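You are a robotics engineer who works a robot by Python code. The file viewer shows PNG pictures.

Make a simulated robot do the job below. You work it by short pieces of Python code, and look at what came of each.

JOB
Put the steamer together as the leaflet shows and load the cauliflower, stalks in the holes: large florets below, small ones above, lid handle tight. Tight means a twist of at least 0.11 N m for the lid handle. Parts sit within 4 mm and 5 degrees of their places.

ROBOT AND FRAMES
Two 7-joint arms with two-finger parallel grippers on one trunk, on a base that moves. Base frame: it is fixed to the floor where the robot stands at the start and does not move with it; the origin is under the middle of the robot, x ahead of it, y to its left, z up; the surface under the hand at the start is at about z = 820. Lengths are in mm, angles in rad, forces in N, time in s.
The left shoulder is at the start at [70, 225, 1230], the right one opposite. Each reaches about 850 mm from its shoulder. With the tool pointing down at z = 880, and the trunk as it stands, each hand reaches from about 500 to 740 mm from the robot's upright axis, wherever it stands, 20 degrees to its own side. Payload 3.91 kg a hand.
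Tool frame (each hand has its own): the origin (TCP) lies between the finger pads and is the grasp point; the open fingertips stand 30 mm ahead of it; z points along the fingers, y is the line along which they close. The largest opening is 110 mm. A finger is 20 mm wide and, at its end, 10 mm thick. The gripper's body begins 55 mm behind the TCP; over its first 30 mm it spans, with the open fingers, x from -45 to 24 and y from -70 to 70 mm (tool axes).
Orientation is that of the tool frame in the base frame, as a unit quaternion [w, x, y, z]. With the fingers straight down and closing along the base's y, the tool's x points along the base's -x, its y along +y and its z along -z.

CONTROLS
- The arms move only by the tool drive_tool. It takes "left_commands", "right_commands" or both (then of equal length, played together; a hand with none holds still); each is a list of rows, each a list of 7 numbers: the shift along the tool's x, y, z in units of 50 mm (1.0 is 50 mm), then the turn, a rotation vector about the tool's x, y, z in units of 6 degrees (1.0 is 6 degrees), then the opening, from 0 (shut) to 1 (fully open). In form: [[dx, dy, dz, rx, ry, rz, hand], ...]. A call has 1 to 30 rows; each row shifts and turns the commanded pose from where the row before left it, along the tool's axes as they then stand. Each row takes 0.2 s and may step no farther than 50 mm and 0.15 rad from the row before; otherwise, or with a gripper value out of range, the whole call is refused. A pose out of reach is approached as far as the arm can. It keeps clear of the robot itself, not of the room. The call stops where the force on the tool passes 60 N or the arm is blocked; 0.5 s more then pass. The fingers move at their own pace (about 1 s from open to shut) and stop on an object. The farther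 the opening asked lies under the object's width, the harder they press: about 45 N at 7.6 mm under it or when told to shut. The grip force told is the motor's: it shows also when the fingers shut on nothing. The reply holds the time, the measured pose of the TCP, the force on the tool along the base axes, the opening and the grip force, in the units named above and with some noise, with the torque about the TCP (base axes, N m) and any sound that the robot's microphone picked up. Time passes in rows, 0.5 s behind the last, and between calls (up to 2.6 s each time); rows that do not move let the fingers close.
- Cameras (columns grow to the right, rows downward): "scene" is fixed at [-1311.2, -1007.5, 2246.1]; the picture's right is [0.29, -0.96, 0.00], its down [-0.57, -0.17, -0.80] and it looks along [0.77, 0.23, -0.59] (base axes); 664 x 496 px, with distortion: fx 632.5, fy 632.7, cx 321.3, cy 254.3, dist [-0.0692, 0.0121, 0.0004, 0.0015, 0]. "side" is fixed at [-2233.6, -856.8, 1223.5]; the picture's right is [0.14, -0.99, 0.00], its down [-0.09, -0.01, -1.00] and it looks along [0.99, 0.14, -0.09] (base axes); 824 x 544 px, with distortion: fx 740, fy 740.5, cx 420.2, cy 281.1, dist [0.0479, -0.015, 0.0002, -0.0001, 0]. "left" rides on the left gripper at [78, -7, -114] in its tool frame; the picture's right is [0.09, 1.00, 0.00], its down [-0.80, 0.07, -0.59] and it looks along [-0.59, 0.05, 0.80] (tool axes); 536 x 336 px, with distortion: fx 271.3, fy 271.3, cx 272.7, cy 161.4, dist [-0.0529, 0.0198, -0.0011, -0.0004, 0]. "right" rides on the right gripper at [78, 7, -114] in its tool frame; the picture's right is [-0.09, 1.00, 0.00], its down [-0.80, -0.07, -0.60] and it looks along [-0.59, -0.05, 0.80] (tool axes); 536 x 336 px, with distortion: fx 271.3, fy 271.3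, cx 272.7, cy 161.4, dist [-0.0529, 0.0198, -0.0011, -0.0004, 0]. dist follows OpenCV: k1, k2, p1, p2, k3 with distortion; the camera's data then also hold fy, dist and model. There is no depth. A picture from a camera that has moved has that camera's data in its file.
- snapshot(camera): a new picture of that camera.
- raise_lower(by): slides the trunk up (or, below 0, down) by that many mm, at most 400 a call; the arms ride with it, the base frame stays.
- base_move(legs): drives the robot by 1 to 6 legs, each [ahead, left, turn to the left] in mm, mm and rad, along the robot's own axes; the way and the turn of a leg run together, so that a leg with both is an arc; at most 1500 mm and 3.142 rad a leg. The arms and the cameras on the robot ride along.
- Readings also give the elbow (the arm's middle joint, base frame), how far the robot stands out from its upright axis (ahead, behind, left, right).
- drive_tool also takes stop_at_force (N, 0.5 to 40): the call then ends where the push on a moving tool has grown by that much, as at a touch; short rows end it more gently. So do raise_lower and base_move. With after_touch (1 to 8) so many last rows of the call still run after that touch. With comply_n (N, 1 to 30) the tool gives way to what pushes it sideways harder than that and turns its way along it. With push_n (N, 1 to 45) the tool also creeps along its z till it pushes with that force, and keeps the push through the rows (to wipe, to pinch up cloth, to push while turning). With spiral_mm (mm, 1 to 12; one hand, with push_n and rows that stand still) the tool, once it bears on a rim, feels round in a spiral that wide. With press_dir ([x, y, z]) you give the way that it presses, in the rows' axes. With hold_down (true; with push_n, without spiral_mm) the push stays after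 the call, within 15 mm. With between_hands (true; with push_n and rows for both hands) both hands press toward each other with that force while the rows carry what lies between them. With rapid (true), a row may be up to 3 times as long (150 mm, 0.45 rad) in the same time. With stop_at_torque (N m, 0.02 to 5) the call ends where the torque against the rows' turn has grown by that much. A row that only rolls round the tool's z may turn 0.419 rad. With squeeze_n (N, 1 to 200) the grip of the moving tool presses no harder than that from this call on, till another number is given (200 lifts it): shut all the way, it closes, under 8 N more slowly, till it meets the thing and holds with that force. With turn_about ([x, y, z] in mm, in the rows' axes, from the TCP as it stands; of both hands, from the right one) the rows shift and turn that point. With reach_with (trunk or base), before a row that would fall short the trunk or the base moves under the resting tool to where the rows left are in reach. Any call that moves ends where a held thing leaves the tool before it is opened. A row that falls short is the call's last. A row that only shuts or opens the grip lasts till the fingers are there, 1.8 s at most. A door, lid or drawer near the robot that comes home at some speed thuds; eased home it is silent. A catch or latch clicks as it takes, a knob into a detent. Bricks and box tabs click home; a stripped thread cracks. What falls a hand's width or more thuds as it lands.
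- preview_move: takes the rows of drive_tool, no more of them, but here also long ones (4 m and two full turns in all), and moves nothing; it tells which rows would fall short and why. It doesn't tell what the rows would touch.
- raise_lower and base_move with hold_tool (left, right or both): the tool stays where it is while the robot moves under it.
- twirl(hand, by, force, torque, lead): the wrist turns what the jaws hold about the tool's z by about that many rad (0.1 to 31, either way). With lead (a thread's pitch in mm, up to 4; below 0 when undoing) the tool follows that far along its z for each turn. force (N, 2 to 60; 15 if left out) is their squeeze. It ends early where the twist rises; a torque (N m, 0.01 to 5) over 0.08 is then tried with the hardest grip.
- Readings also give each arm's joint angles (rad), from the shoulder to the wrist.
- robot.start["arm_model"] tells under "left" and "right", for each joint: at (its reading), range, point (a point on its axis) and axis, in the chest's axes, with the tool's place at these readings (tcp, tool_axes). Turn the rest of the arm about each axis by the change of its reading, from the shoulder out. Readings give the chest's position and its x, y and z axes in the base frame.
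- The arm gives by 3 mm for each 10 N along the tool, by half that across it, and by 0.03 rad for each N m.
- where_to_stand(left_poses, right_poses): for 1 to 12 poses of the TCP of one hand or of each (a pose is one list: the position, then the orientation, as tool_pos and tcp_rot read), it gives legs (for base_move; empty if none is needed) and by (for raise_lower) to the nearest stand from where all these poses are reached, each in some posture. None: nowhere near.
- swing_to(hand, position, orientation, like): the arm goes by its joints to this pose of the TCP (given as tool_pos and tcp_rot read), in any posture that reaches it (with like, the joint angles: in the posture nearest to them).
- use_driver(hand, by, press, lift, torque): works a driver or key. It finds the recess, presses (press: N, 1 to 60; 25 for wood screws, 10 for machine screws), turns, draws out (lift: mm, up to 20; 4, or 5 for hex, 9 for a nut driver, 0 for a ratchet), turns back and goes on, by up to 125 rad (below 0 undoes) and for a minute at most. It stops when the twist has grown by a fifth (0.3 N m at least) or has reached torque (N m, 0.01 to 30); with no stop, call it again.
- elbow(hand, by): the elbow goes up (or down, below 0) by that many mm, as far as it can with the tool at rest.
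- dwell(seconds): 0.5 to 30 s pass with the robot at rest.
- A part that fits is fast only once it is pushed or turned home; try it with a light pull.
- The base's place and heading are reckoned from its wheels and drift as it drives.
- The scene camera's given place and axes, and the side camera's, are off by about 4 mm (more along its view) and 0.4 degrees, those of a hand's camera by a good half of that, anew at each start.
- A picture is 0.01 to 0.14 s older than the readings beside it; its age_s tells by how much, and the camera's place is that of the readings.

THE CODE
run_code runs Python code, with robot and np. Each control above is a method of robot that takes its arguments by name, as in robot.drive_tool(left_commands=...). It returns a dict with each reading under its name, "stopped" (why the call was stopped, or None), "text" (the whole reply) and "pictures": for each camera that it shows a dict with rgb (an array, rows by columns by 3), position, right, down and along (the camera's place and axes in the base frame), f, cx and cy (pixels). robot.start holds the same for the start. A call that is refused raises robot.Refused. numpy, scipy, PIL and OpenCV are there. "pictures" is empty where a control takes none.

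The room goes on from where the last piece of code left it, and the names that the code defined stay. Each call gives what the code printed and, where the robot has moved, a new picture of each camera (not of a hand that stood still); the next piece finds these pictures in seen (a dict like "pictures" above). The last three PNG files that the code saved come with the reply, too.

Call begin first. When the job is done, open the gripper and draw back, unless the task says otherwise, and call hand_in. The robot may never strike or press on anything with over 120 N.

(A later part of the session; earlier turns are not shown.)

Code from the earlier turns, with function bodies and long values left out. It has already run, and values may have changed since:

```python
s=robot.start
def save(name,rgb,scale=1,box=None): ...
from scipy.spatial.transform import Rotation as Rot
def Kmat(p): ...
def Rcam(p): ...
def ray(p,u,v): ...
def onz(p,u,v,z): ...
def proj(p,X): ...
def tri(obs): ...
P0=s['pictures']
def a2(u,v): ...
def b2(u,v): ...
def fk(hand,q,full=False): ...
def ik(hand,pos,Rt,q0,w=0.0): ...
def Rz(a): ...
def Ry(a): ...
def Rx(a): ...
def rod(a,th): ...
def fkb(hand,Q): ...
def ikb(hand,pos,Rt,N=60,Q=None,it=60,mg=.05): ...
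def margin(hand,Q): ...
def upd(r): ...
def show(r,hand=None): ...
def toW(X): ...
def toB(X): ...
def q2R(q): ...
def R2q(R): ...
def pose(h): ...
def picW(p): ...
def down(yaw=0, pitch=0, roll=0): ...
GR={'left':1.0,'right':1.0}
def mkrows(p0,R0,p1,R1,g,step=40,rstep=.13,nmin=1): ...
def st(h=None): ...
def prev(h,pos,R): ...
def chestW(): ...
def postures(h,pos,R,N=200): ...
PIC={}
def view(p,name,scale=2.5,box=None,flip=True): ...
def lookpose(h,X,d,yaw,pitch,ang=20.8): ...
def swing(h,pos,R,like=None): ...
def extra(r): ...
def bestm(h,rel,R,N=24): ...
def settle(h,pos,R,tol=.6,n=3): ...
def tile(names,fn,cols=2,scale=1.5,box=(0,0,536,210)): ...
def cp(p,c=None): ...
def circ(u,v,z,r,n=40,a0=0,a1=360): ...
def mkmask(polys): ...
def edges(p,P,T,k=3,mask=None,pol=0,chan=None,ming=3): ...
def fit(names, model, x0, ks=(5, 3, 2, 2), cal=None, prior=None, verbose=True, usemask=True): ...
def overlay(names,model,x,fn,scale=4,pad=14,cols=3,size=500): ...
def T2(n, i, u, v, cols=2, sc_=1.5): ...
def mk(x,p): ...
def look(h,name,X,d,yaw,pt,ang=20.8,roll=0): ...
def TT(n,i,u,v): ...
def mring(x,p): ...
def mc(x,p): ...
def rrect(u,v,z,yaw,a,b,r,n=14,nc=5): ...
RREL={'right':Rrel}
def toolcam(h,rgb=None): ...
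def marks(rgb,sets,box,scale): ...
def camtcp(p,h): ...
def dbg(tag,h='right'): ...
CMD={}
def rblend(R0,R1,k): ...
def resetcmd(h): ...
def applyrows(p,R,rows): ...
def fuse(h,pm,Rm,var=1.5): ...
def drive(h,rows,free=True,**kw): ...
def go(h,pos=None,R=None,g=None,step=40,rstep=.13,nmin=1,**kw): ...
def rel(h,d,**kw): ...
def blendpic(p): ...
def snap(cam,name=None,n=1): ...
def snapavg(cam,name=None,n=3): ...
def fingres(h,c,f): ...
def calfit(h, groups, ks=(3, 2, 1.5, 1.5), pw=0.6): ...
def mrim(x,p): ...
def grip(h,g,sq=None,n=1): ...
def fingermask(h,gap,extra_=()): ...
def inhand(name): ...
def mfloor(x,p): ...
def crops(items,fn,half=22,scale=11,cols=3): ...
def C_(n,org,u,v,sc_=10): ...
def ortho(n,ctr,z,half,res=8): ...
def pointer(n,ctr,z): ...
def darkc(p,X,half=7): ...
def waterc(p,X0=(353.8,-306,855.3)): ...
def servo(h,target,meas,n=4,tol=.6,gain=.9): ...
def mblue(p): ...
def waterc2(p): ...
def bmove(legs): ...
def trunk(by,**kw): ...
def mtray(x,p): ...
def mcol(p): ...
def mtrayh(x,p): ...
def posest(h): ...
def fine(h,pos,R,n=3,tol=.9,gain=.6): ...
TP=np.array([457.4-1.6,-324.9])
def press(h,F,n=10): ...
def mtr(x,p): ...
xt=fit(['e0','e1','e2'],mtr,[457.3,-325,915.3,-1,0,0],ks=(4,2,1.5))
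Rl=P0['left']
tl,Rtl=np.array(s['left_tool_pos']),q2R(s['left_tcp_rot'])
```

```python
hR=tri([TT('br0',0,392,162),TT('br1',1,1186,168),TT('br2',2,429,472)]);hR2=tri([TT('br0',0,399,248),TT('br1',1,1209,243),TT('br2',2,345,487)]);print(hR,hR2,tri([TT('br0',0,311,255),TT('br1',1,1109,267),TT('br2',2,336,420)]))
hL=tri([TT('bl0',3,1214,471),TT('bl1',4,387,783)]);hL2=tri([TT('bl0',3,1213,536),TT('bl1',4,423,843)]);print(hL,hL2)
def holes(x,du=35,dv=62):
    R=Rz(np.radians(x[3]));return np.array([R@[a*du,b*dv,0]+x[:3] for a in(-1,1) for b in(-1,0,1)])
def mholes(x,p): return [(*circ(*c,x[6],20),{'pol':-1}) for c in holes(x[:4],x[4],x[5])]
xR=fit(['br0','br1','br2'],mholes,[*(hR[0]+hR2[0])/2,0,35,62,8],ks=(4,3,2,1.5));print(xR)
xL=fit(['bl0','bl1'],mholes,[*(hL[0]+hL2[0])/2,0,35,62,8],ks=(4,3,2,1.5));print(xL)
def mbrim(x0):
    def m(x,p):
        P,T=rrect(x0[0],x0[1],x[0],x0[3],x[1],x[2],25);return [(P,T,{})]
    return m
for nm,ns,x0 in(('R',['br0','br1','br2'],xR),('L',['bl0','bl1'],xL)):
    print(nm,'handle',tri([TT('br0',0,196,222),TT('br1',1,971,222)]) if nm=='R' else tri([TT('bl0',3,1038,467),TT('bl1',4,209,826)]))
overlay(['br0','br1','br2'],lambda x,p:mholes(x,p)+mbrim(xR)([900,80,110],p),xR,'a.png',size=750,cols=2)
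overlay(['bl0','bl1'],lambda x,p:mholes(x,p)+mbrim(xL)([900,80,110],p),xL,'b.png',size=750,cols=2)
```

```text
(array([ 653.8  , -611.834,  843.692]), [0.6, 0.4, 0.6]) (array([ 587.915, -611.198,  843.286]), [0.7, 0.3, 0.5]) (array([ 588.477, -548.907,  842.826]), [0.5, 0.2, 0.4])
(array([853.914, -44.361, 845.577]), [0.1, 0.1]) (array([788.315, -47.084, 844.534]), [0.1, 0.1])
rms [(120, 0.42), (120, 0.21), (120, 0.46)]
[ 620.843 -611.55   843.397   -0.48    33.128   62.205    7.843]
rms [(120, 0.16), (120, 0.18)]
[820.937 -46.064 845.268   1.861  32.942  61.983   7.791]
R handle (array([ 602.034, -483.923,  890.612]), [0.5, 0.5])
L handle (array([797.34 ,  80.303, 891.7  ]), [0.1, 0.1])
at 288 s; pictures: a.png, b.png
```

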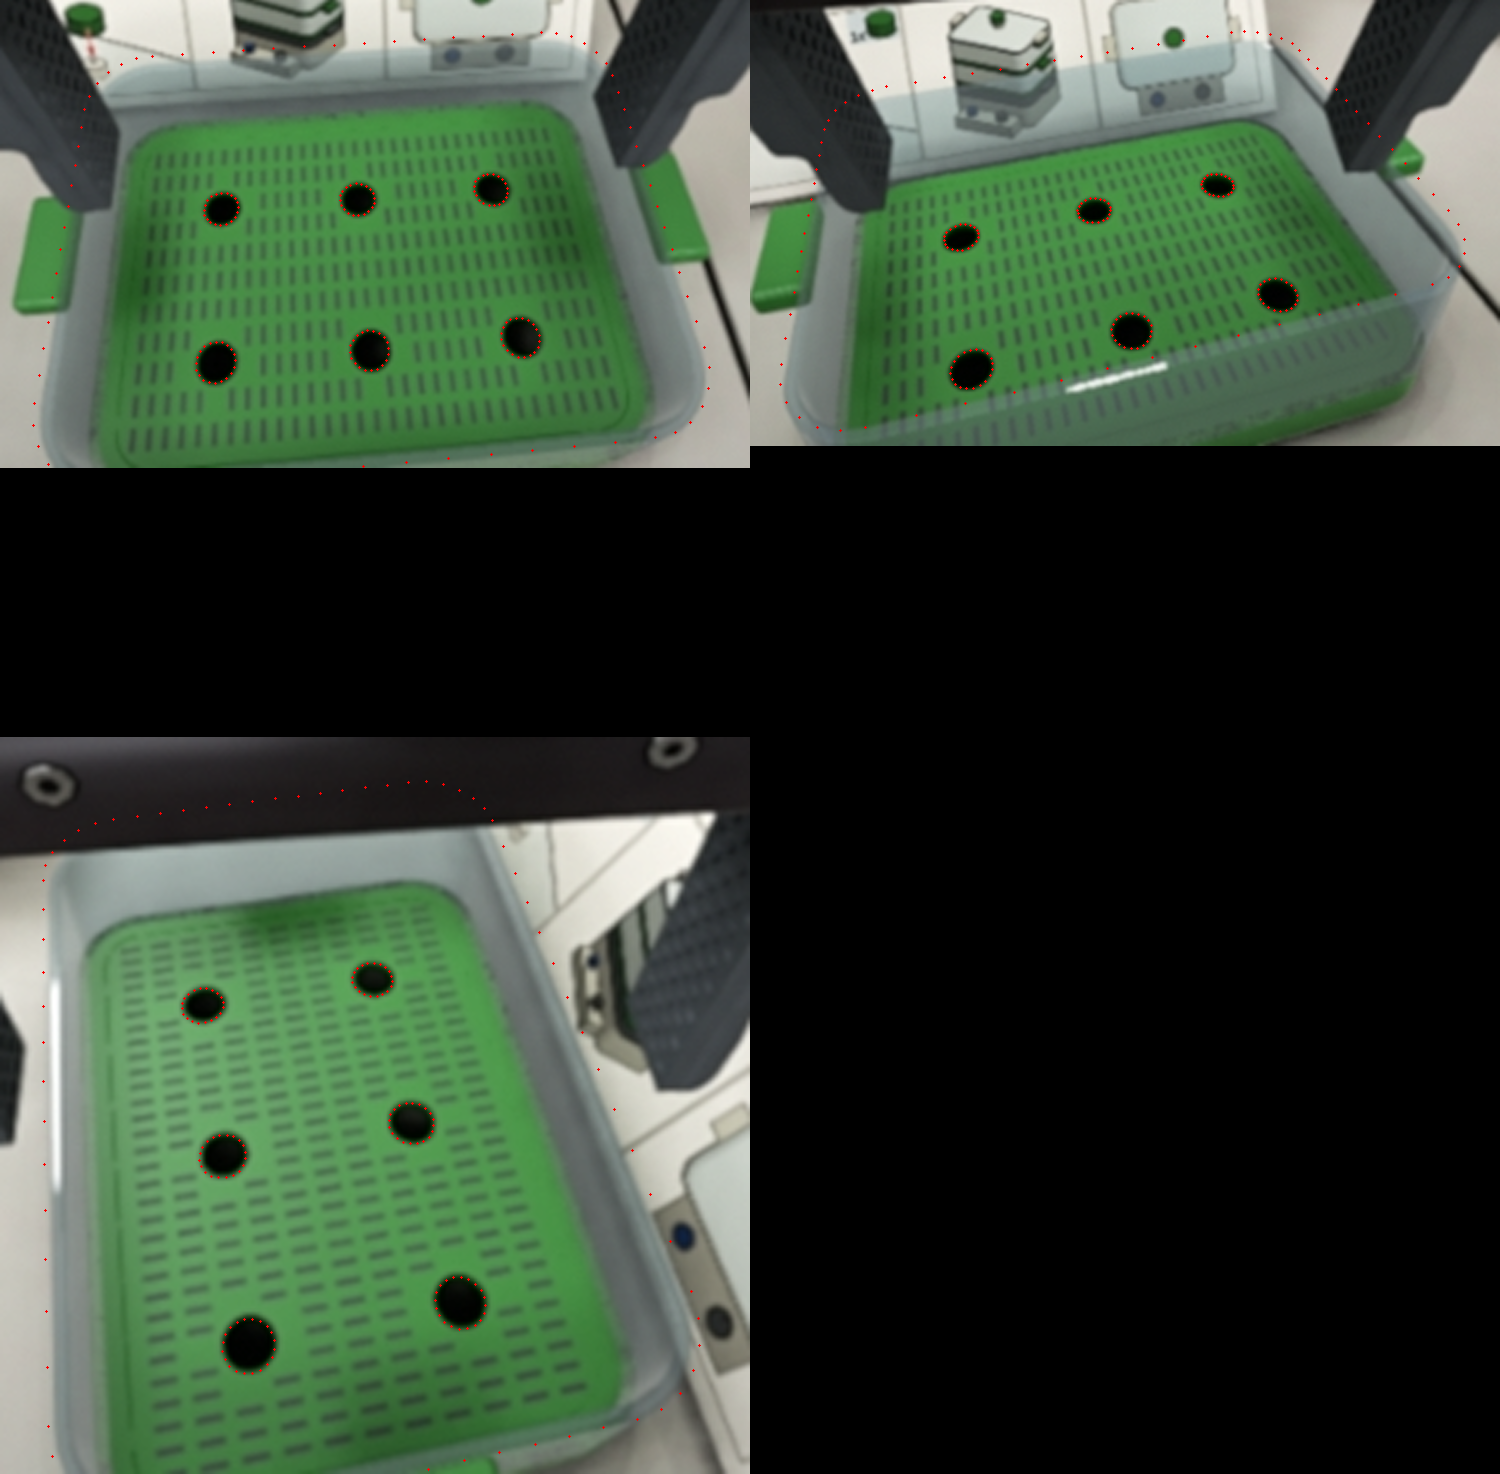

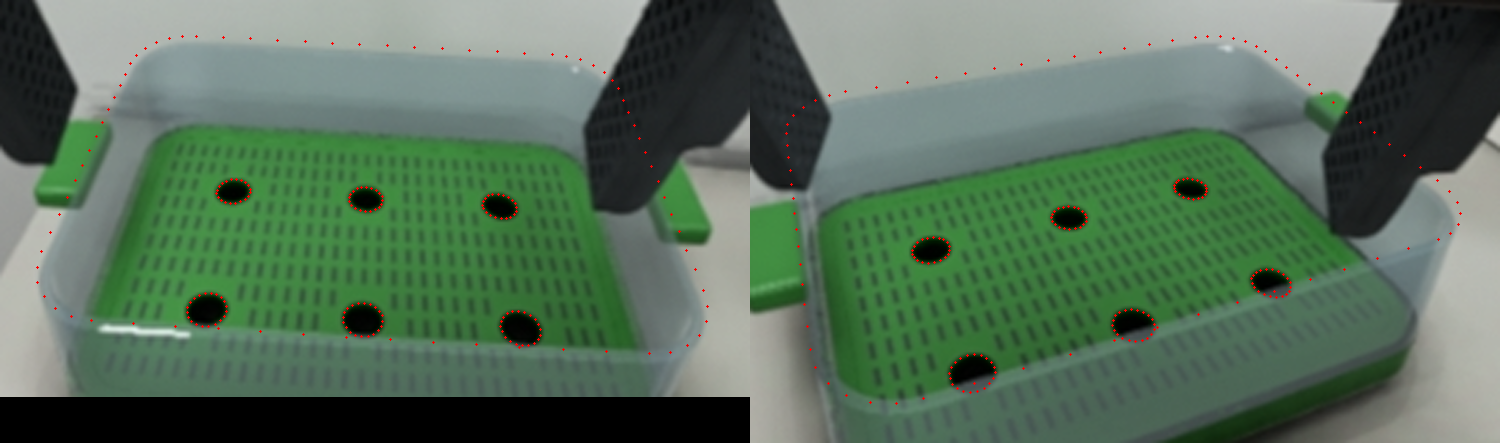

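```python
print(fit(['br0','br1','br2'],mbrim(xR),[895,80,110],ks=(3,2,1.5)),fit(['bl0','bl1'],mbrim(xL),[897,80,110],ks=(3,2,1.5)))
c,A=chestW();print(c)
for du in(0,-40,-80):
    cc=c+[du,0,0]
    print(du,[round(float(bestm('right',A.T@(np.array(X)-cc),A.T@down(90))),2) for X in[(543,-611,885),(543,-611,1010),(379,-324,1010),(379,-324,970)]])
prev('right',(543,-611,960),down(89.5));prev('right',(379,-324,1010),down(89.5))
```

```text
rms [(43, 0.61), (50, 0.46), (30, 0.79)]
rms [(64, 0.46), (52, 0.31)]
[893.971  80.481 110.365] [896.029  80.659 109.369]
[  19.01  -151.596 1226.5  ]
0 [0.31, 0.14, 0.24, 0.26]
-40 [0.31, 0.15, 0.31, 0.29]
-80 [0.26, 0.11, 0.3, 0.33]
every row is in reach
every row is in reach
at 288 s; pictures: scene, side
```

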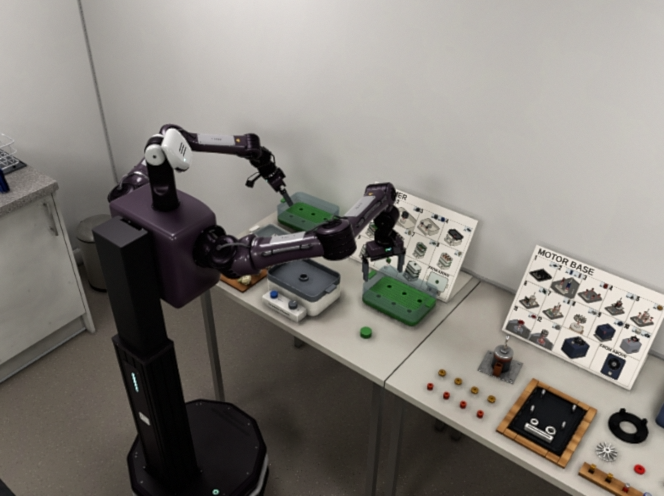

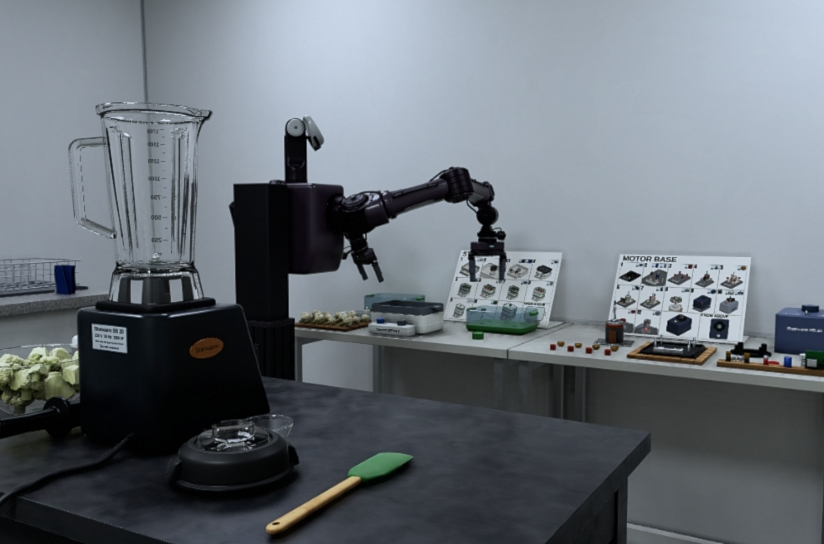

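```python
go('left',(560,60,1080),down(0,10))
GP=xR[:2]+Rz(np.radians(xR[3]))[:2,:2]@[-78.3,0];print(GP)
go('right',(*GP,945),down(90+xR[3]),g=.3)
def mh(x0):
    def f(p):
        p['mask']=fingermask(p['cam'],p['gap']);x=fit(['_s'],lambda x,p:mholes([x[0],x[1],x0[2],x[2],33,62,7.8],p),[x0[0],x0[1],x0[3]],ks=(4,2,1.5),verbose=False);print('   holes',x);return x[:2]-x0[:2]
    return f
servo('right',GP,mh(xR),n=3,tol=1.0,gain=.6)
rel('right',(0,0,-59),step=8,stop_at_force=4);st('right')
servo('right',GP,mh(xR),n=2,tol=1.0,gain=.6)
grip('right',0,45);upd(robot.dwell(seconds=.6));st('right')
p=snap('right','bg',2);print(p['tool'][0])
```

```text
[ 542.545 -610.893]
   holes [ 620.707 -610.422   -0.512]
  tool [ 540.6 -610.2  943.6] by mark [ 540.7 -611.3] err [1.8 0.4]
   holes [ 621.599 -609.445   -0.463]
  tool [ 542.7 -608.6  944.3] by mark [ 542.  -610.7] err [ 0.6 -0.2]
right pos [ 543.7 -610.8  886.4] yaw/pitch/roll [89.4  0.1 -0.1] F [-0.1 -0.6 -0.4] T [ 0.01 -0.01  0.03] gap 33.4 gf 0.0 q [ 1.76  0.93 -2.18  1.19 -1.17  0.27  0.27]
   holes [ 620.8   -610.649   -0.503]
  tool [ 544.2 -610.4  885.9] by mark [ 544.2 -611.3] err [-1.7  0.4]
   holes [ 620.756 -609.608   -0.606]
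  tool [ 542.6 -609.6  885.7] by mark [ 542.7 -611.5] err [-0.1  0.6]
right pos [ 542.1 -610.7  885.5] yaw/pitch/roll [89.7  0.2  0. ] F [-0.5 -0.3  0.2] T [ 0.02 -0.02 -0.12] gap 3.7 gf 45.4 q [ 1.76  0.94 -2.18  1.2  -1.17  0.26  0.27]
[ 542.338 -609.781  885.797]
at 298 s; pictures: scene, right, left, side
```

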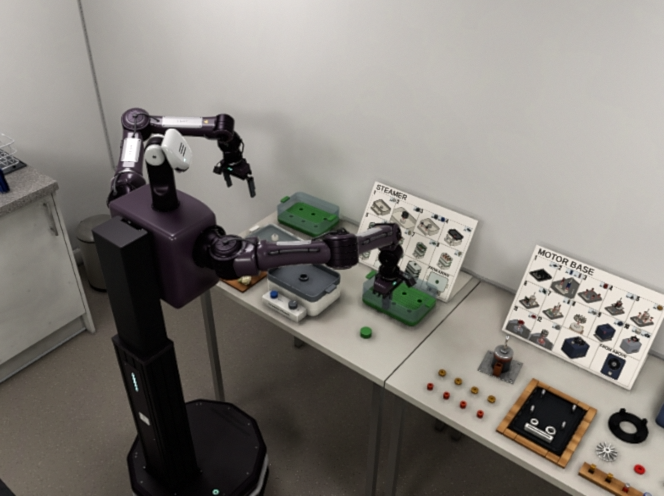

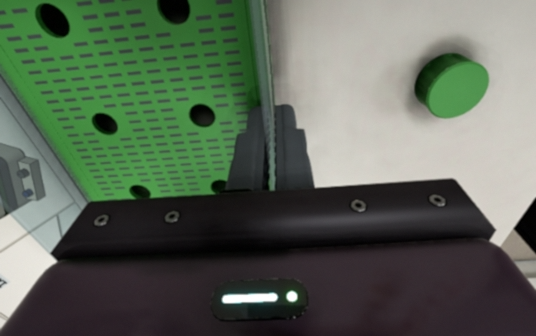

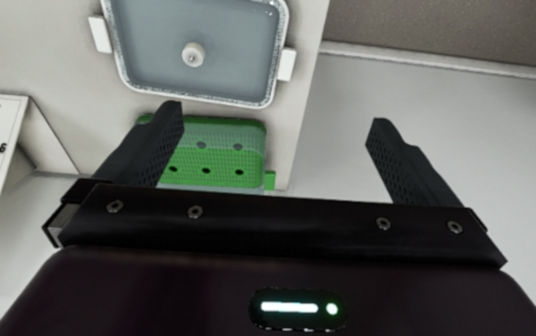

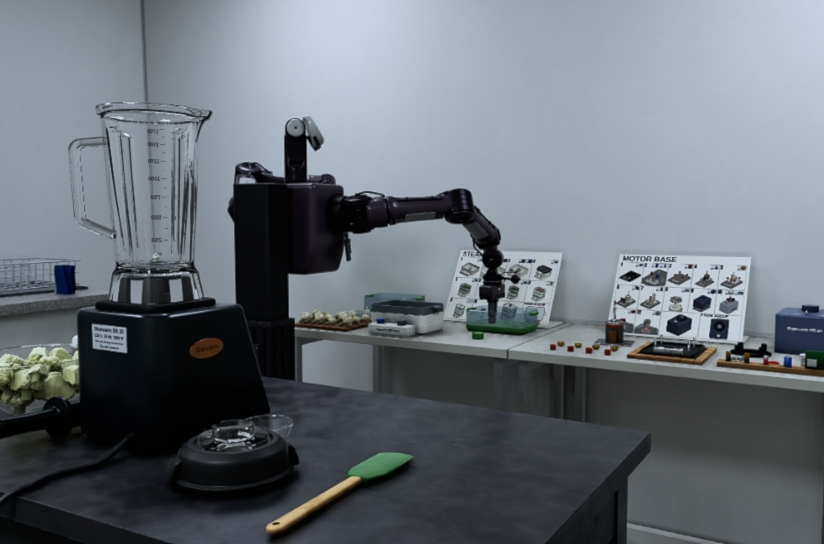

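```python
rel('right',(-1,0,20),step=4);upd(robot.dwell(seconds=.8));st('right')
go('right',(525,-611,1005),None,step=12);st('right')
p=snap('right','bg2',2)
def mholes6(x,p):
    R=Rx(np.radians(x[4]))@Ry(np.radians(x[5]));out=[]
    for c in holes([0,0,0,x[3]]):
        P,T=circ(0,0,0,7.8,20);out.append(((P+c)@R.T+x[:3],T@R.T,{'pol':-1}))
    return out
def holes(x,du=33,dv=62):
    R=Rz(np.radians(x[3]));return np.array([R@[a*du,b*dv,0]+x[:3] for a in(-1,1) for b in(-1,0,1)])
for n in('bg','bg2'):
    nh=inhand(n);xi=fit([nh],mholes6,[-1,-78.3,-42.3,-90,0,0],ks=(5,3,1.5));print(xi)
overlay([nh],mholes6,xi,'a.png',size=700)
```

```text
right pos [ 540.  -609.1  905.5] yaw/pitch/roll [89.8  0.2 -0.1] F [ 0.3 -1.1 -3.5] T [ 0.02  0.16 -0.01] gap 3.7 gf 44.9 q [ 1.8   0.96 -2.17  1.23 -1.22  0.26  0.26]
right pos [ 525.6 -609.6 1003.6] yaw/pitch/roll [89.8  0.1 -0.1] F [ 0.5 -0.1 -2. ] T [ 0.01  0.17 -0.03] gap 3.7 gf 45.2 q [ 2.04  1.03 -2.16  1.32 -1.45  0.27  0.23]
rms [(81, 0.58)]
[ -0.836 -78.019 -41.344 -90.443  -0.527   0.643]
rms [(45, 0.57)]
[ -0.442 -78.645 -41.267 -90.191   0.469   0.627]
at 302 s; pictures: scene, right, side, a.png
```

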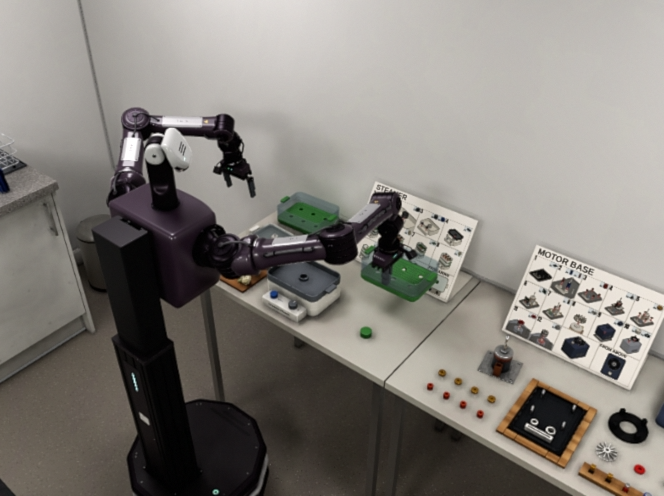

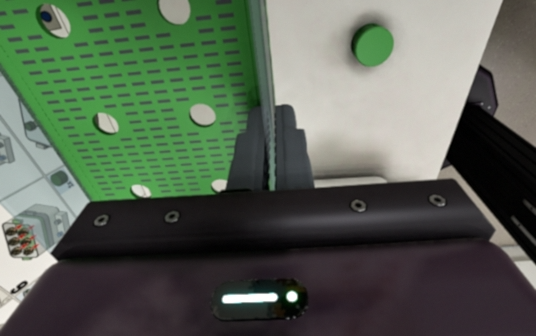

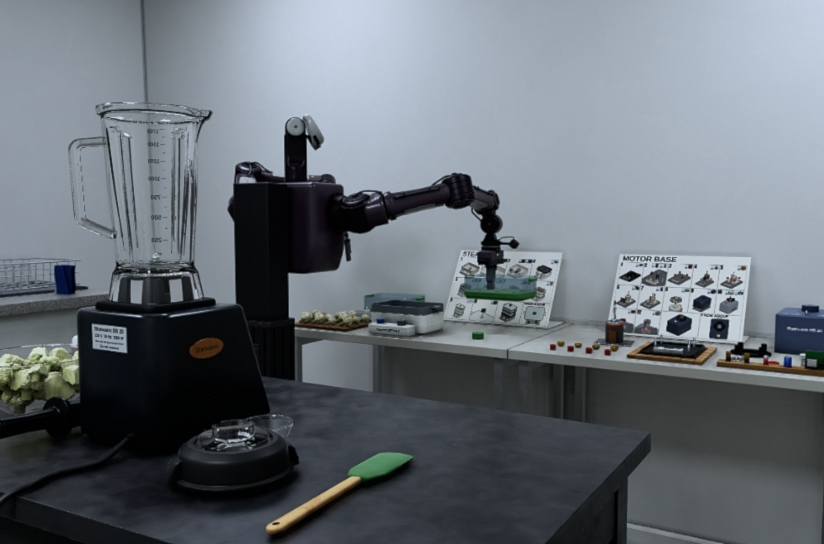

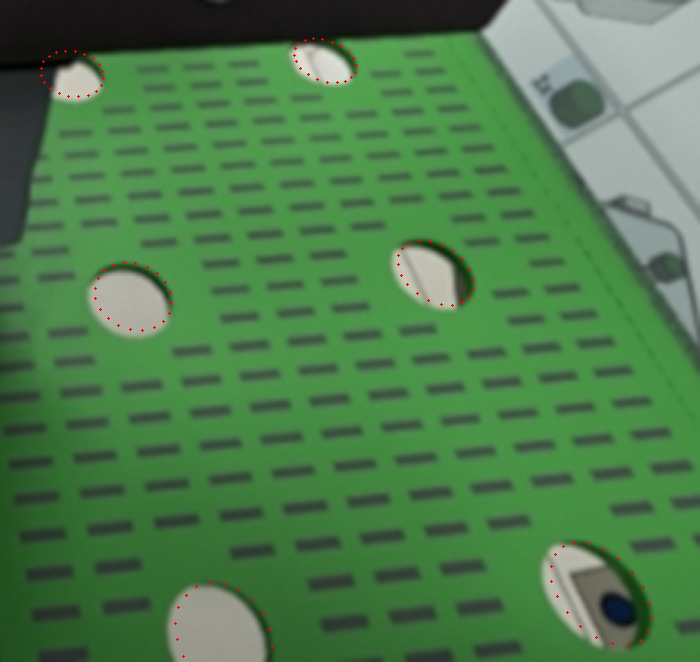

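```python
yw=-0.94+90.3;TP=np.array([456.8,-325.2])-Rz(np.radians(yw))[:2,:2]@[-.8,-78.2];print(TP)
go('right',(400,-560,1005),down(yw),step=25)
go('right',(*TP,1005),down(yw),step=25)
go('right',(*TP,988),down(yw),step=6,stop_at_force=4)
fine('right',(*TP,988),down(yw));st('right')
p=snap('right','bg3',2)
rel('right',(0,0,-22),step=1,stop_at_force=4);st('right')
upd(robot.dwell(seconds=.6));st('right')
view(p,'a.png',3,(0,0,536,210))
```

```text
[ 378.614 -323.527]
  >> right hand out of reach, approached as far as the arm can: row 6 (row 6: joint 3, 5 at its end (1 is at the shoulder); short by 12.0 mm and 0.0 rad)
  fine [ 377.7 -324.7  988.2] err [ 0.9  1.1 -0.2] [0.16 0.29 0.09]
  fine [ 378.2 -323.   988.1] err [ 0.4 -0.5 -0.1] [0.22 0.28 0.08]
  fine [ 379.  -323.9  989.1] err [-0.3  0.4 -1.1] [-0.24 -0.42 -0.35]
right pos [ 378.  -323.8  989.5] yaw/pitch/roll [89.7  0.3  0.4] F [ 0.   0.4 -2.7] T [-0.01  0.15  0.04] gap 3.7 gf 45.2 q [ 2.23  0.75 -2.21  2.27 -1.15  0.26  1.42]
  >> stopped in row 13 (right hand): the force on the tool changed by as much as was asked; the commanded pose now lies on the row's line, as far along as the tool got
right pos [ 378.9 -323.7  976.8] yaw/pitch/roll [89.6  0.2  0.3] F [ 0.7  0.3 -2.4] T [ 0.    0.08 -0.05] gap 3.7 gf 44.7 q [ 2.16  0.76 -2.17  2.26 -1.17  0.21  1.41]
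right pos [ 378.9 -323.7  976.8] yaw/pitch/roll [89.6  0.2  0.3] F [ 0.6 -0.2 -2.3] T [-0.02  0.04 -0.02] gap 3.7 gf 45.0 q [ 2.16  0.76 -2.17  2.26 -1.17  0.21  1.41]
at 313 s; pictures: scene, right, side, a.png
```

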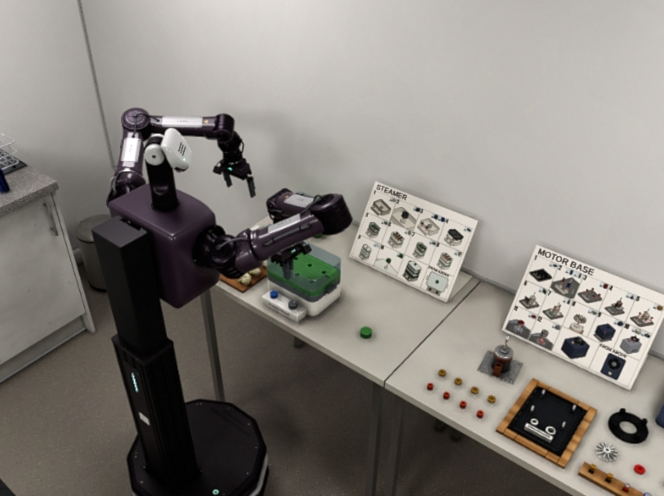

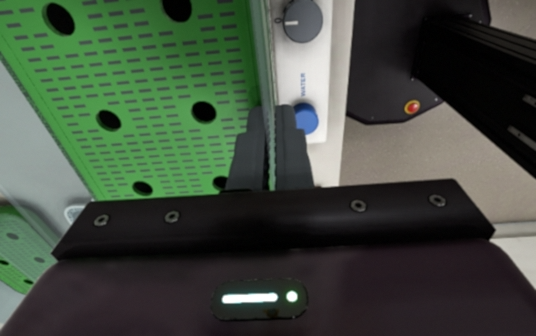

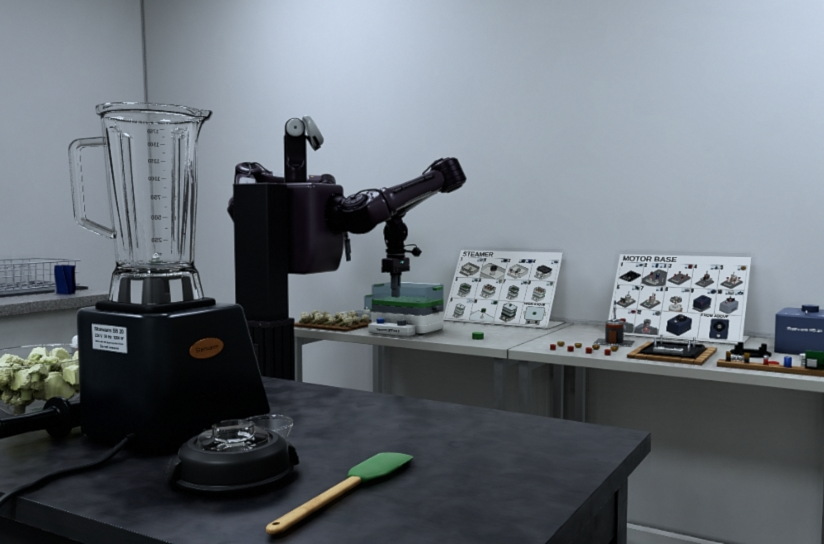

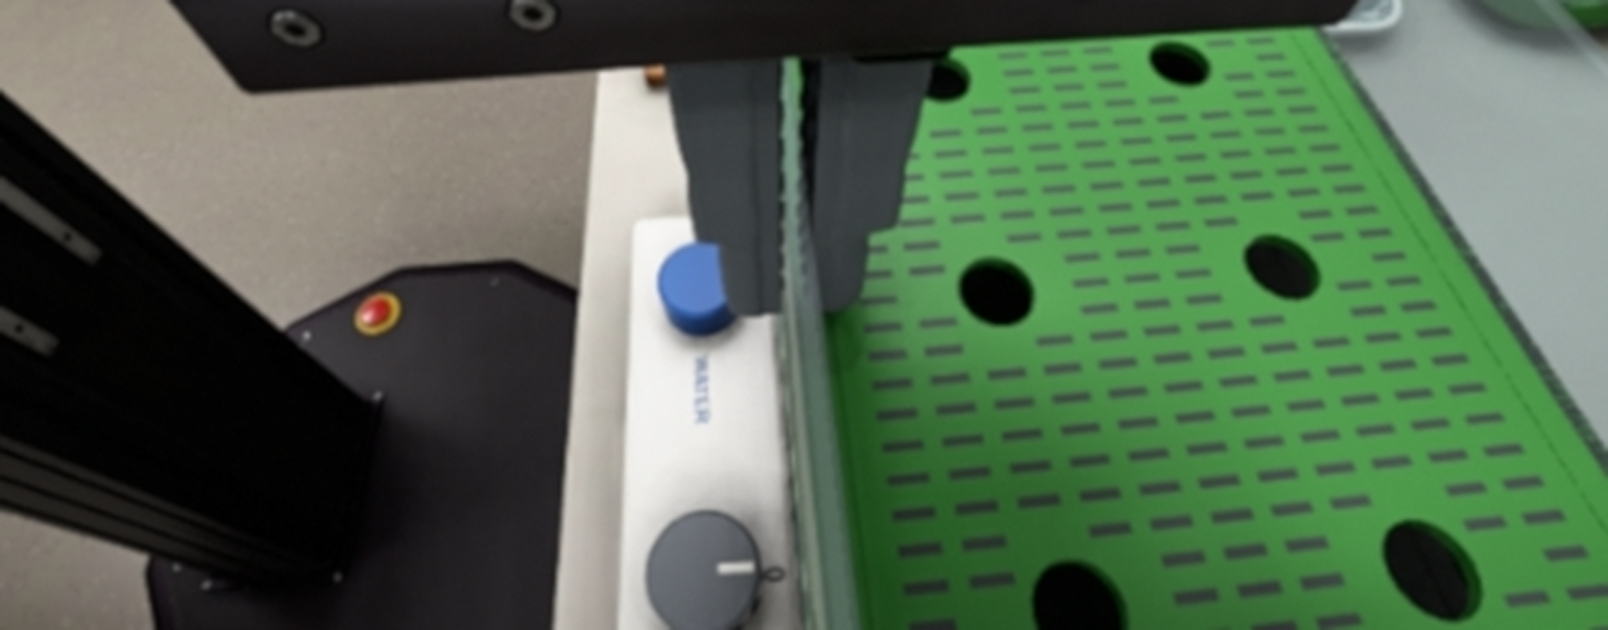

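```python
snap('right','bg4',2)
for n in('bg3','bg4'):
    nh=inhand(n);xi=fit([nh],mholes6,[-1,-78.3,-42.3,-90,0,0],ks=(6,4,3,1.5));print(n,'in hand',xi)
    PIC[n]['mask']=fingermask('right',4)
    xw=fit([n],mholes6,[456,-327,PIC[n]['tool'][0][2]-42.5,-1,0,0],ks=(6,4,3,1.5));print('  world',xw)
overlay([nh],mholes6,xi,'a.png',size=700)
save('b.png',snap('side',None,4)['rgb'],8,(355,265,465,345))
```

```text
rms [(84, 0.54)]
bg3 in hand [ -0.701 -77.926 -45.998 -90.247  -0.445   0.539]
rms [(84, 0.54)]
  world [ 456.547 -324.788  942.558   -0.535   -0.299   -0.025]
rms [(84, 0.53)]
bg4 in hand [ -0.707 -77.963 -45.976 -90.249  -0.49    0.527]
rms [(84, 0.53)]
  world [ 457.31  -325.295  929.751   -0.642   -0.357   -0.224]
at 313 s; pictures: a.png, b.png
```

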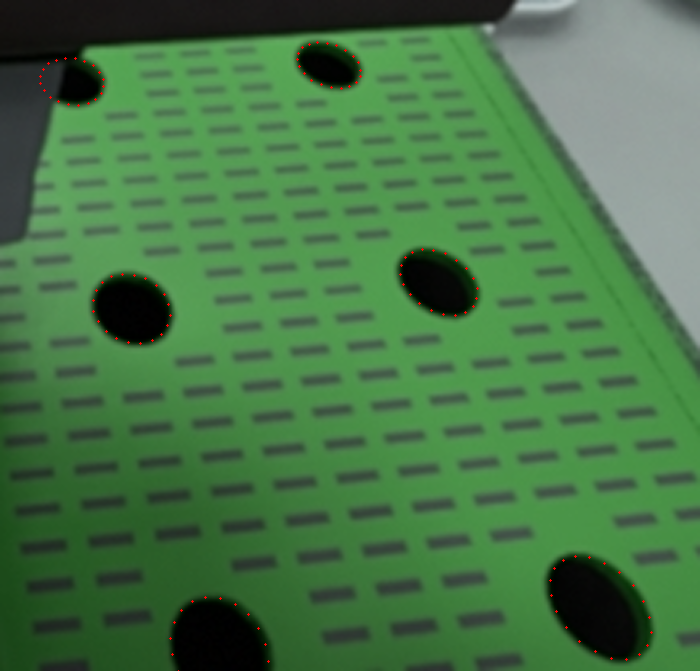

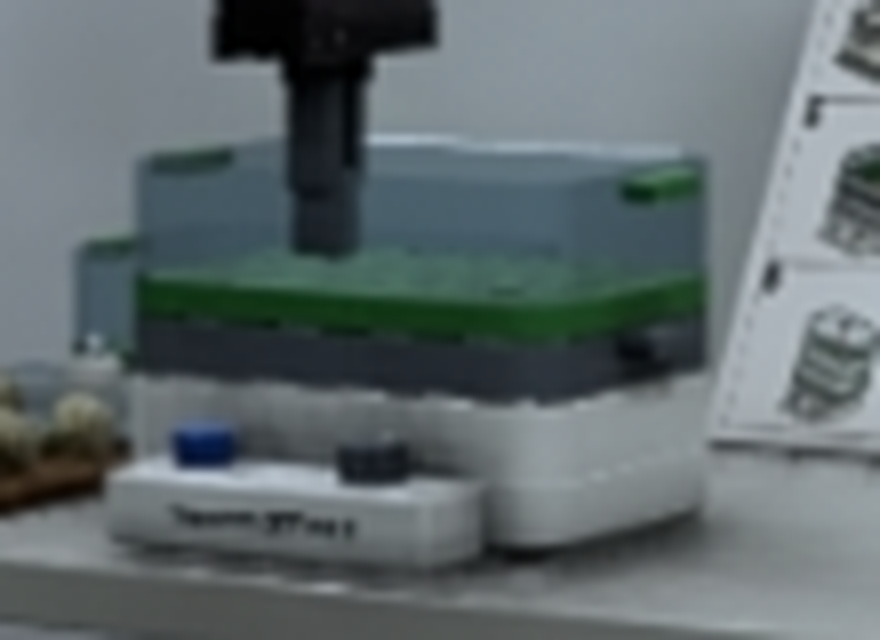

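```python
rel('right',(0,0,-2),step=.5,stop_at_force=3);st('right')
grip('right',.25);st('right');resetcmd('right')
rel('right',(0,0,55),step=10);st('right')
prev('right',(440,-330,1050),down(40,8))
go('right',(440,-330,1050),down(40,8),g=1.0,step=20)
look('right','f0',(457,-325,930),270,15,5);st('right')
look('right','f1',(457,-325,930),260,95,0);st('right')
xB1=fit(['f0','f1'],mholes6,[457,-325,930,-1,0,0],ks=(4,3,1.5));print(xB1)
tile(['f0','f1'],'a.png')
```

```text
right pos [ 378.4 -324.2  976. ] yaw/pitch/roll [89.6  0.2  0. ] F [ 1.6 -0.8  0.4] T [ 0.23 -0.01 -0.14] gap 3.7 gf 45.0 q [ 2.16  0.76 -2.17  2.27 -1.17  0.2   1.42]
right pos [ 378.7 -324.   975.7] yaw/pitch/roll [89.6  0.2  0. ] F [ 0.5  0.  -0.1] T [ 0.01 -0.01 -0.04] gap 27.6 gf 0.1 q [ 2.16  0.76 -2.18  2.27 -1.17  0.2   1.41]
right pos [ 379.  -324.  1031.4] yaw/pitch/roll [89.6  0.2  0. ] F [ 0.7 -0.2  0.3] T [ 0.02 -0.   -0.02] gap 27.6 gf 0.1 q [ 2.27  0.79 -2.08  2.28 -1.27  0.36  1.41]
every row is in reach
right pos [ 427.4 -332.7 1066.7] yaw/pitch/roll [14.9  5.2 -0. ] F [0.7 0.1 0. ] T [-0.01 -0.02  0.  ] gap 109.9 gf 0.1 q [ 2.3   0.8  -2.05  2.15 -1.31  0.37  2.59]
right pos [ 457.8 -339.2 1059. ] yaw/pitch/roll [95.2  0.2  0.1] F [ 0.2 -0.5  0.6] T [-0.01 -0.   -0.02] gap 109.9 gf 0.1 q [ 2.35  0.66 -2.22  1.98 -1.22  0.49  1.1 ]
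rms [(120, 0.45), (103, 0.61)]
[ 456.187 -325.87   931.465   -0.44    -0.451    0.362]
at 324 s; pictures: scene, right, side, a.png
```

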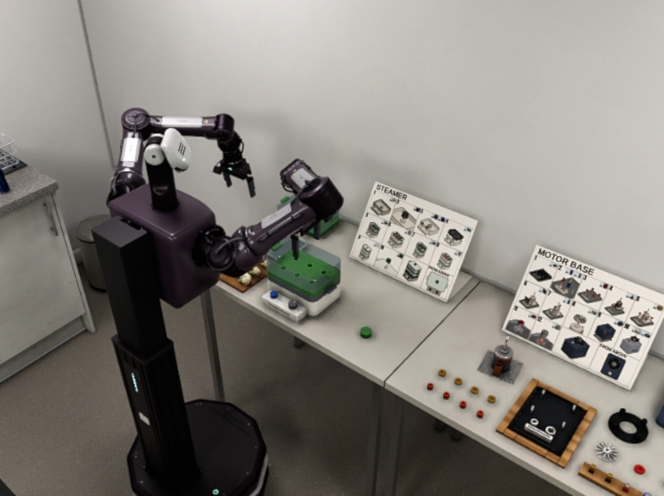

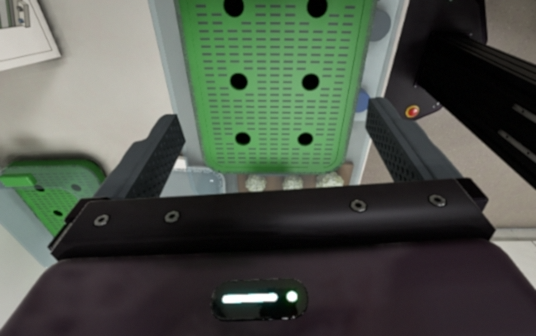

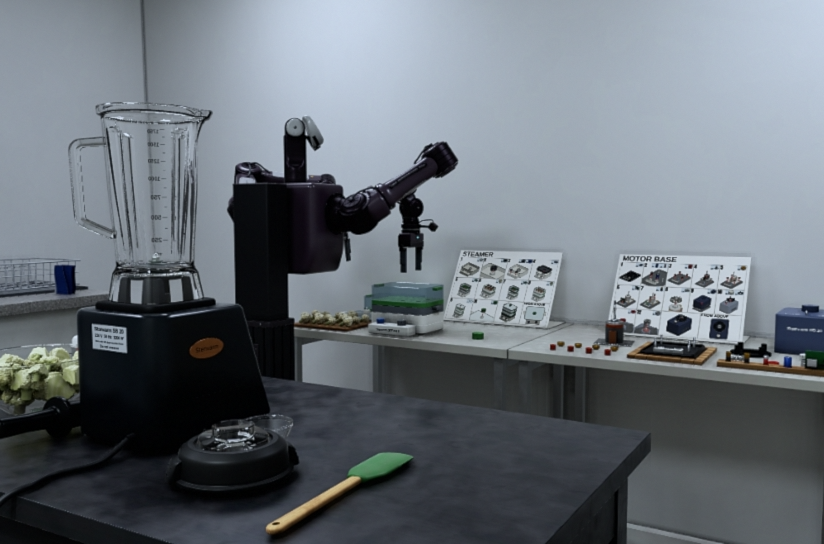

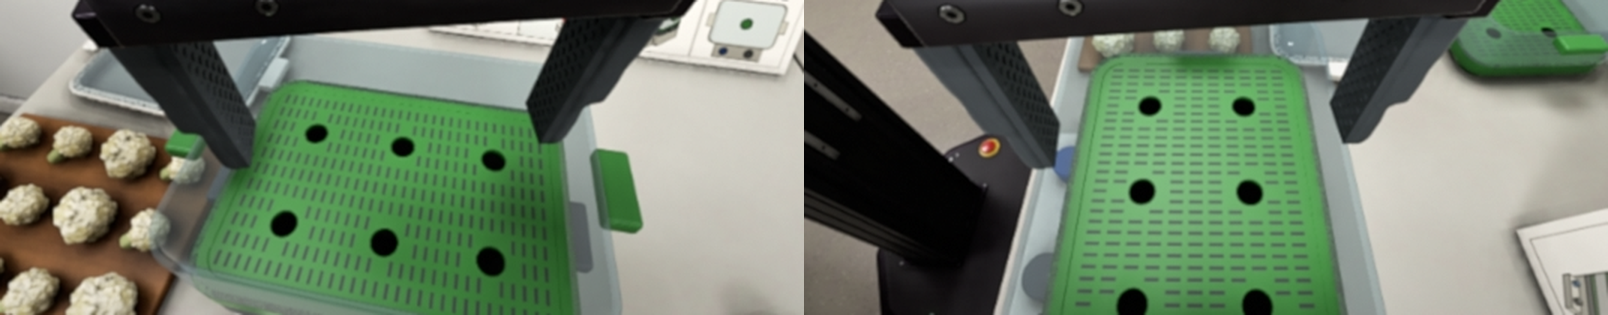

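```python
go('right',(470,-340,1090),down(60,0))
bmove([[-80,200,0]])
look('right','g0',(420,-40,850),330,10,0);st('right')
view(PIC['g0'],'a.png',4,(80,0,460,200))
look('right','g1',(420,-40,850),330,95,0);st('right')
view(PIC['g1'],'b.png',4,(80,0,460,200))
```

```text
[ -59.8   50.  1227.2] [-41.4, 68.7, -0.408]
right pos [ 381.5  -47.7 1045.3] yaw/pitch/roll [10.  -0.1 -0.2] F [ 0.2 -0.3  0.6] T [-0.04  0.02  0.01] gap 109.9 gf 0.0 q [ 2.15  0.45 -2.    1.88 -1.27  0.44  2.76]
right pos [ 426.3  -80.8 1044.6] yaw/pitch/roll [95.   0.2  0.3] F [-0.3 -0.5  1. ] T [-0.03 -0.04  0.01] gap 109.9 gf 0.1 q [ 2.26  0.41 -2.23  1.76 -1.11  0.55  1.17]
at 333 s; pictures: scene, right, left, side, a.png, b.png
```

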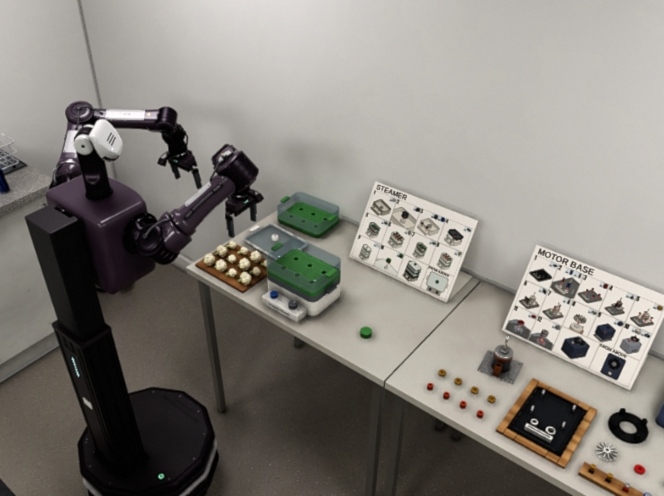

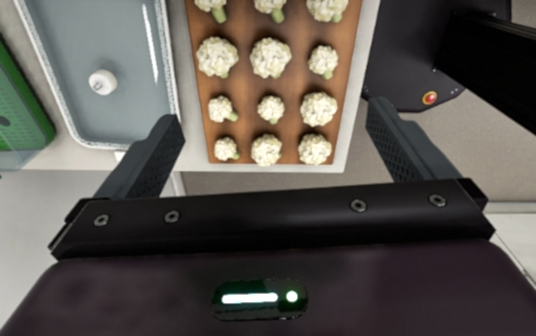

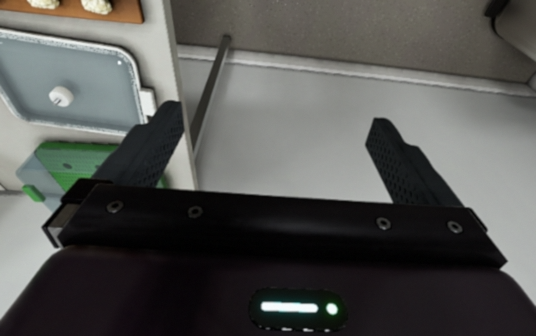

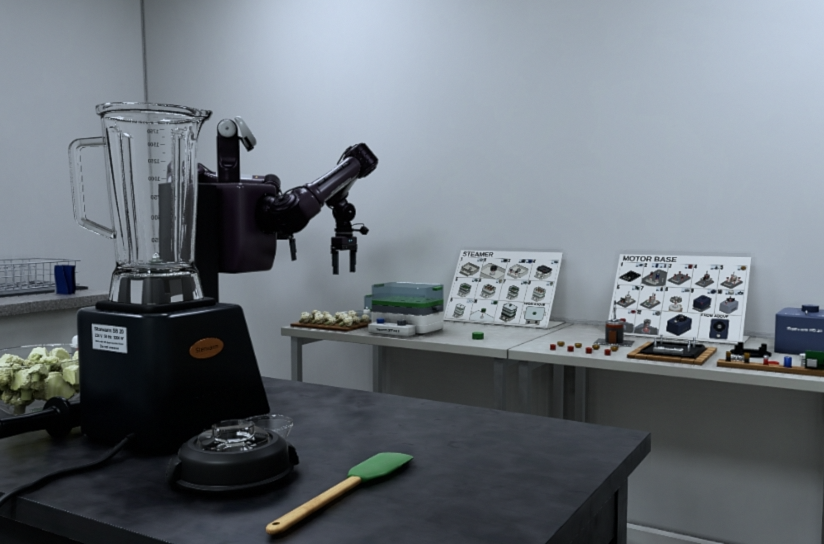

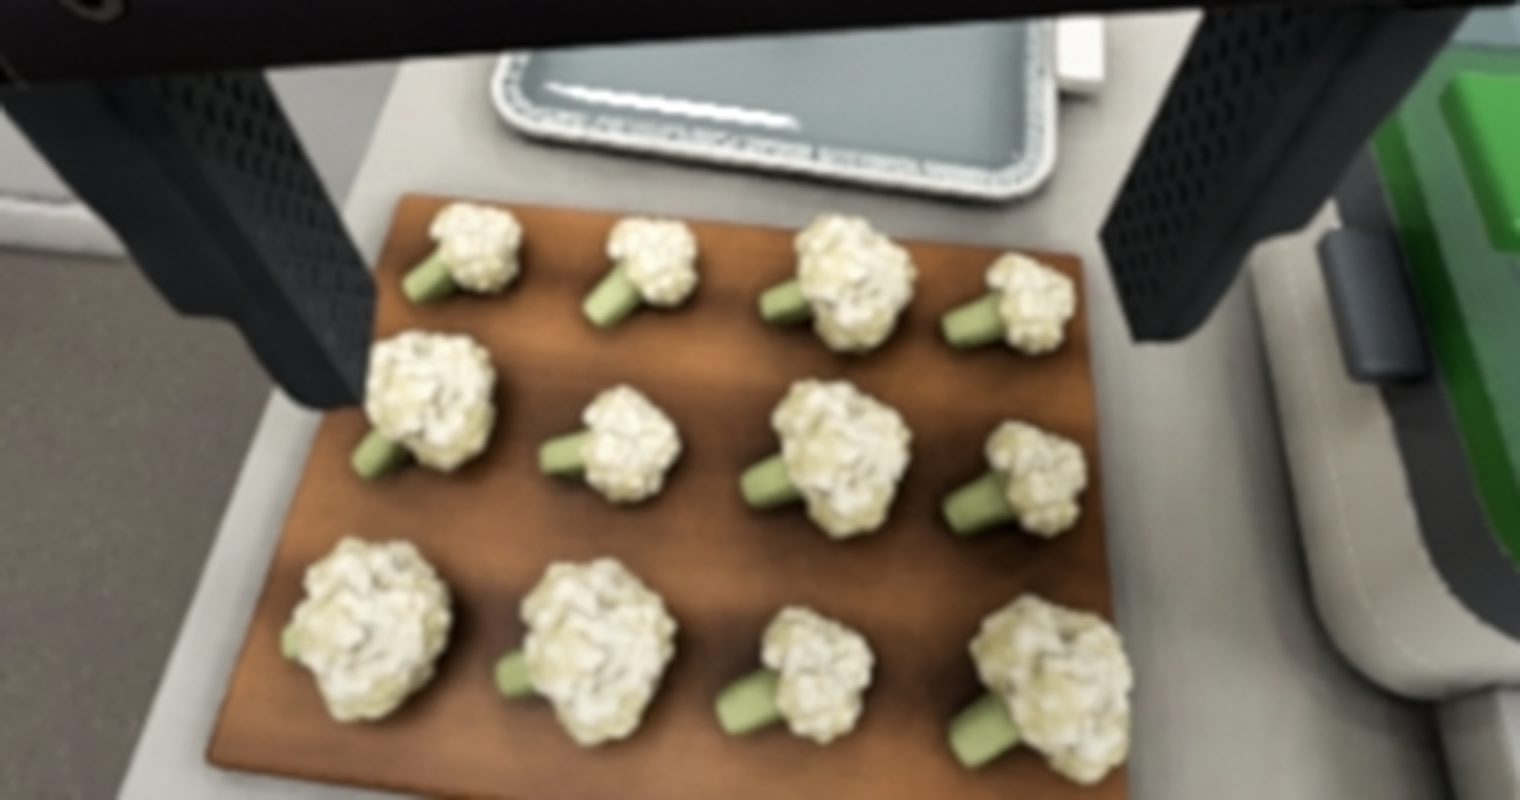

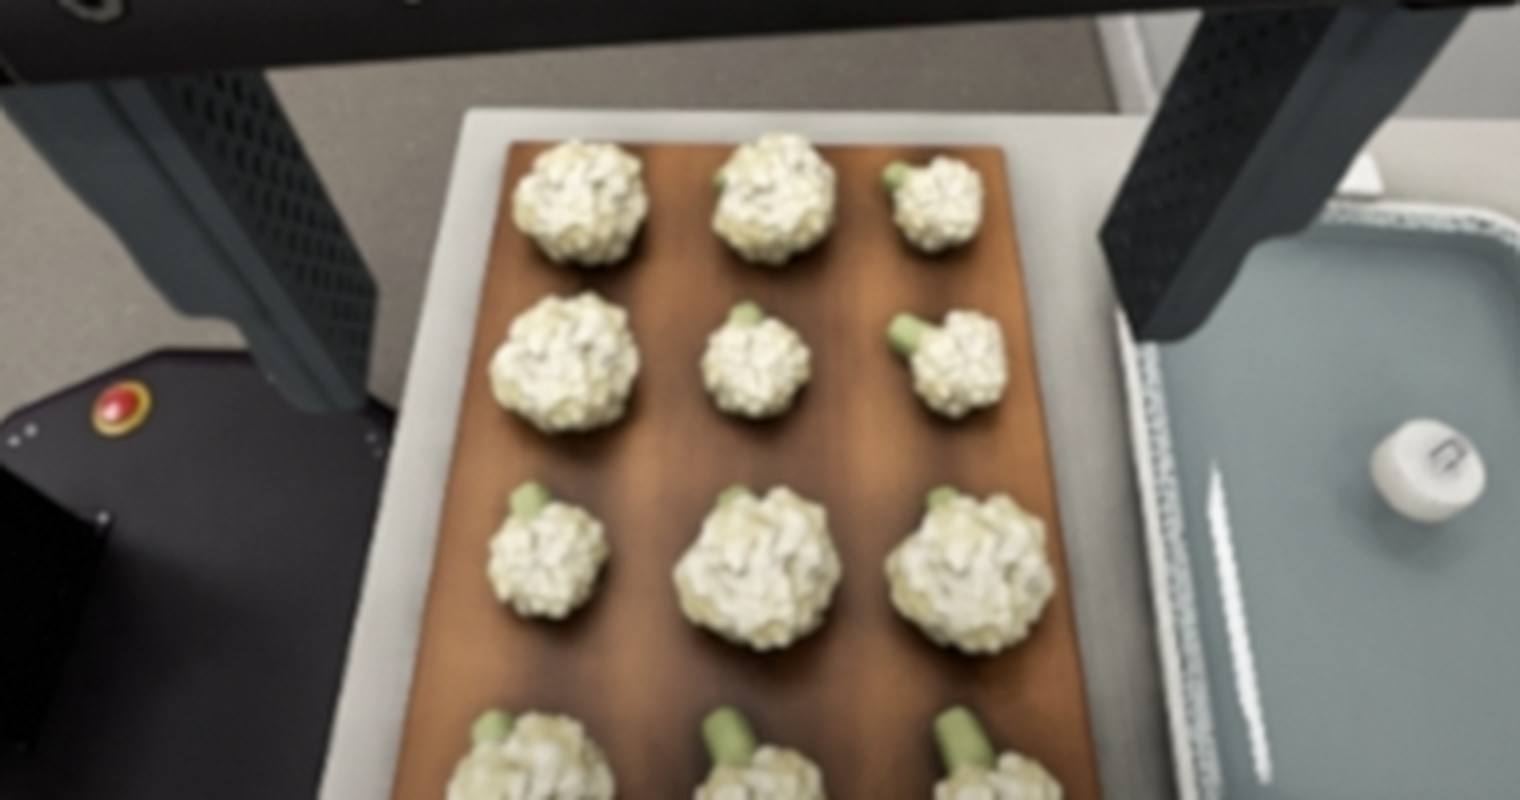

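```python
look('right','g2',(420,-30,850),300,175,0);st('right')
look('right','g3',(420,-30,850),290,255,5);st('right')
look('right','g4',(420,-10,850),280,265,28);st('right')
go('right',(420,-40,1040),down(180,0));go('right',(420,-40,1040),down(90,0))
look('right','g5',(420,-10,850),270,15,0);st('right')
tile(['g2','g3','g4','g5'],'a.png',scale=2.2,box=(90,0,455,200))
```

```text
right pos [ 447.   -30.1 1017.5] yaw/pitch/roll [174.9  -0.1  -0.1] F [-0.7  0.3  0.3] T [-0.02  0.    0.  ] gap 109.9 gf 0.1 q [ 2.18  0.23 -2.25  1.62 -1.02  0.56 -0.15]
right pos [ 430.6    7.5 1002.8] yaw/pitch/roll [-105.2    4.9    0.1] F [-0.1 -0.8  0. ] T [ 0.01 -0.02  0.  ] gap 109.9 gf 0.0 q [ 2.2   0.04 -2.3   1.59 -0.97  0.63 -1.42]
  >> right hand out of reach, approached as far as the arm can: row 3 (row 3: the arm would meet the robot's body; short by 12.0 mm and 0.07 rad)
g4 short [  1. -30.  12.]
right pos [428.2  48.  982.2] yaw/pitch/roll [-99.1  18.5   0.5] F [-0.4  0.2  0.3] T [ 0.04  0.01 -0.01] gap 109.9 gf 0.0 q [ 2.11 -0.31 -2.35  1.29 -1.18  0.76 -1.58]
right pos [401.9 -14.7 988.6] yaw/pitch/roll [14.8 -0.1 -0.1] F [-0.   0.3 -0.2] T [-0.04  0.03  0.02] gap 109.9 gf 0.1 q [ 1.93  0.35 -1.93  1.73 -1.29  0.29  2.66]
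at 348 s; pictures: scene, right, side, a.png
```

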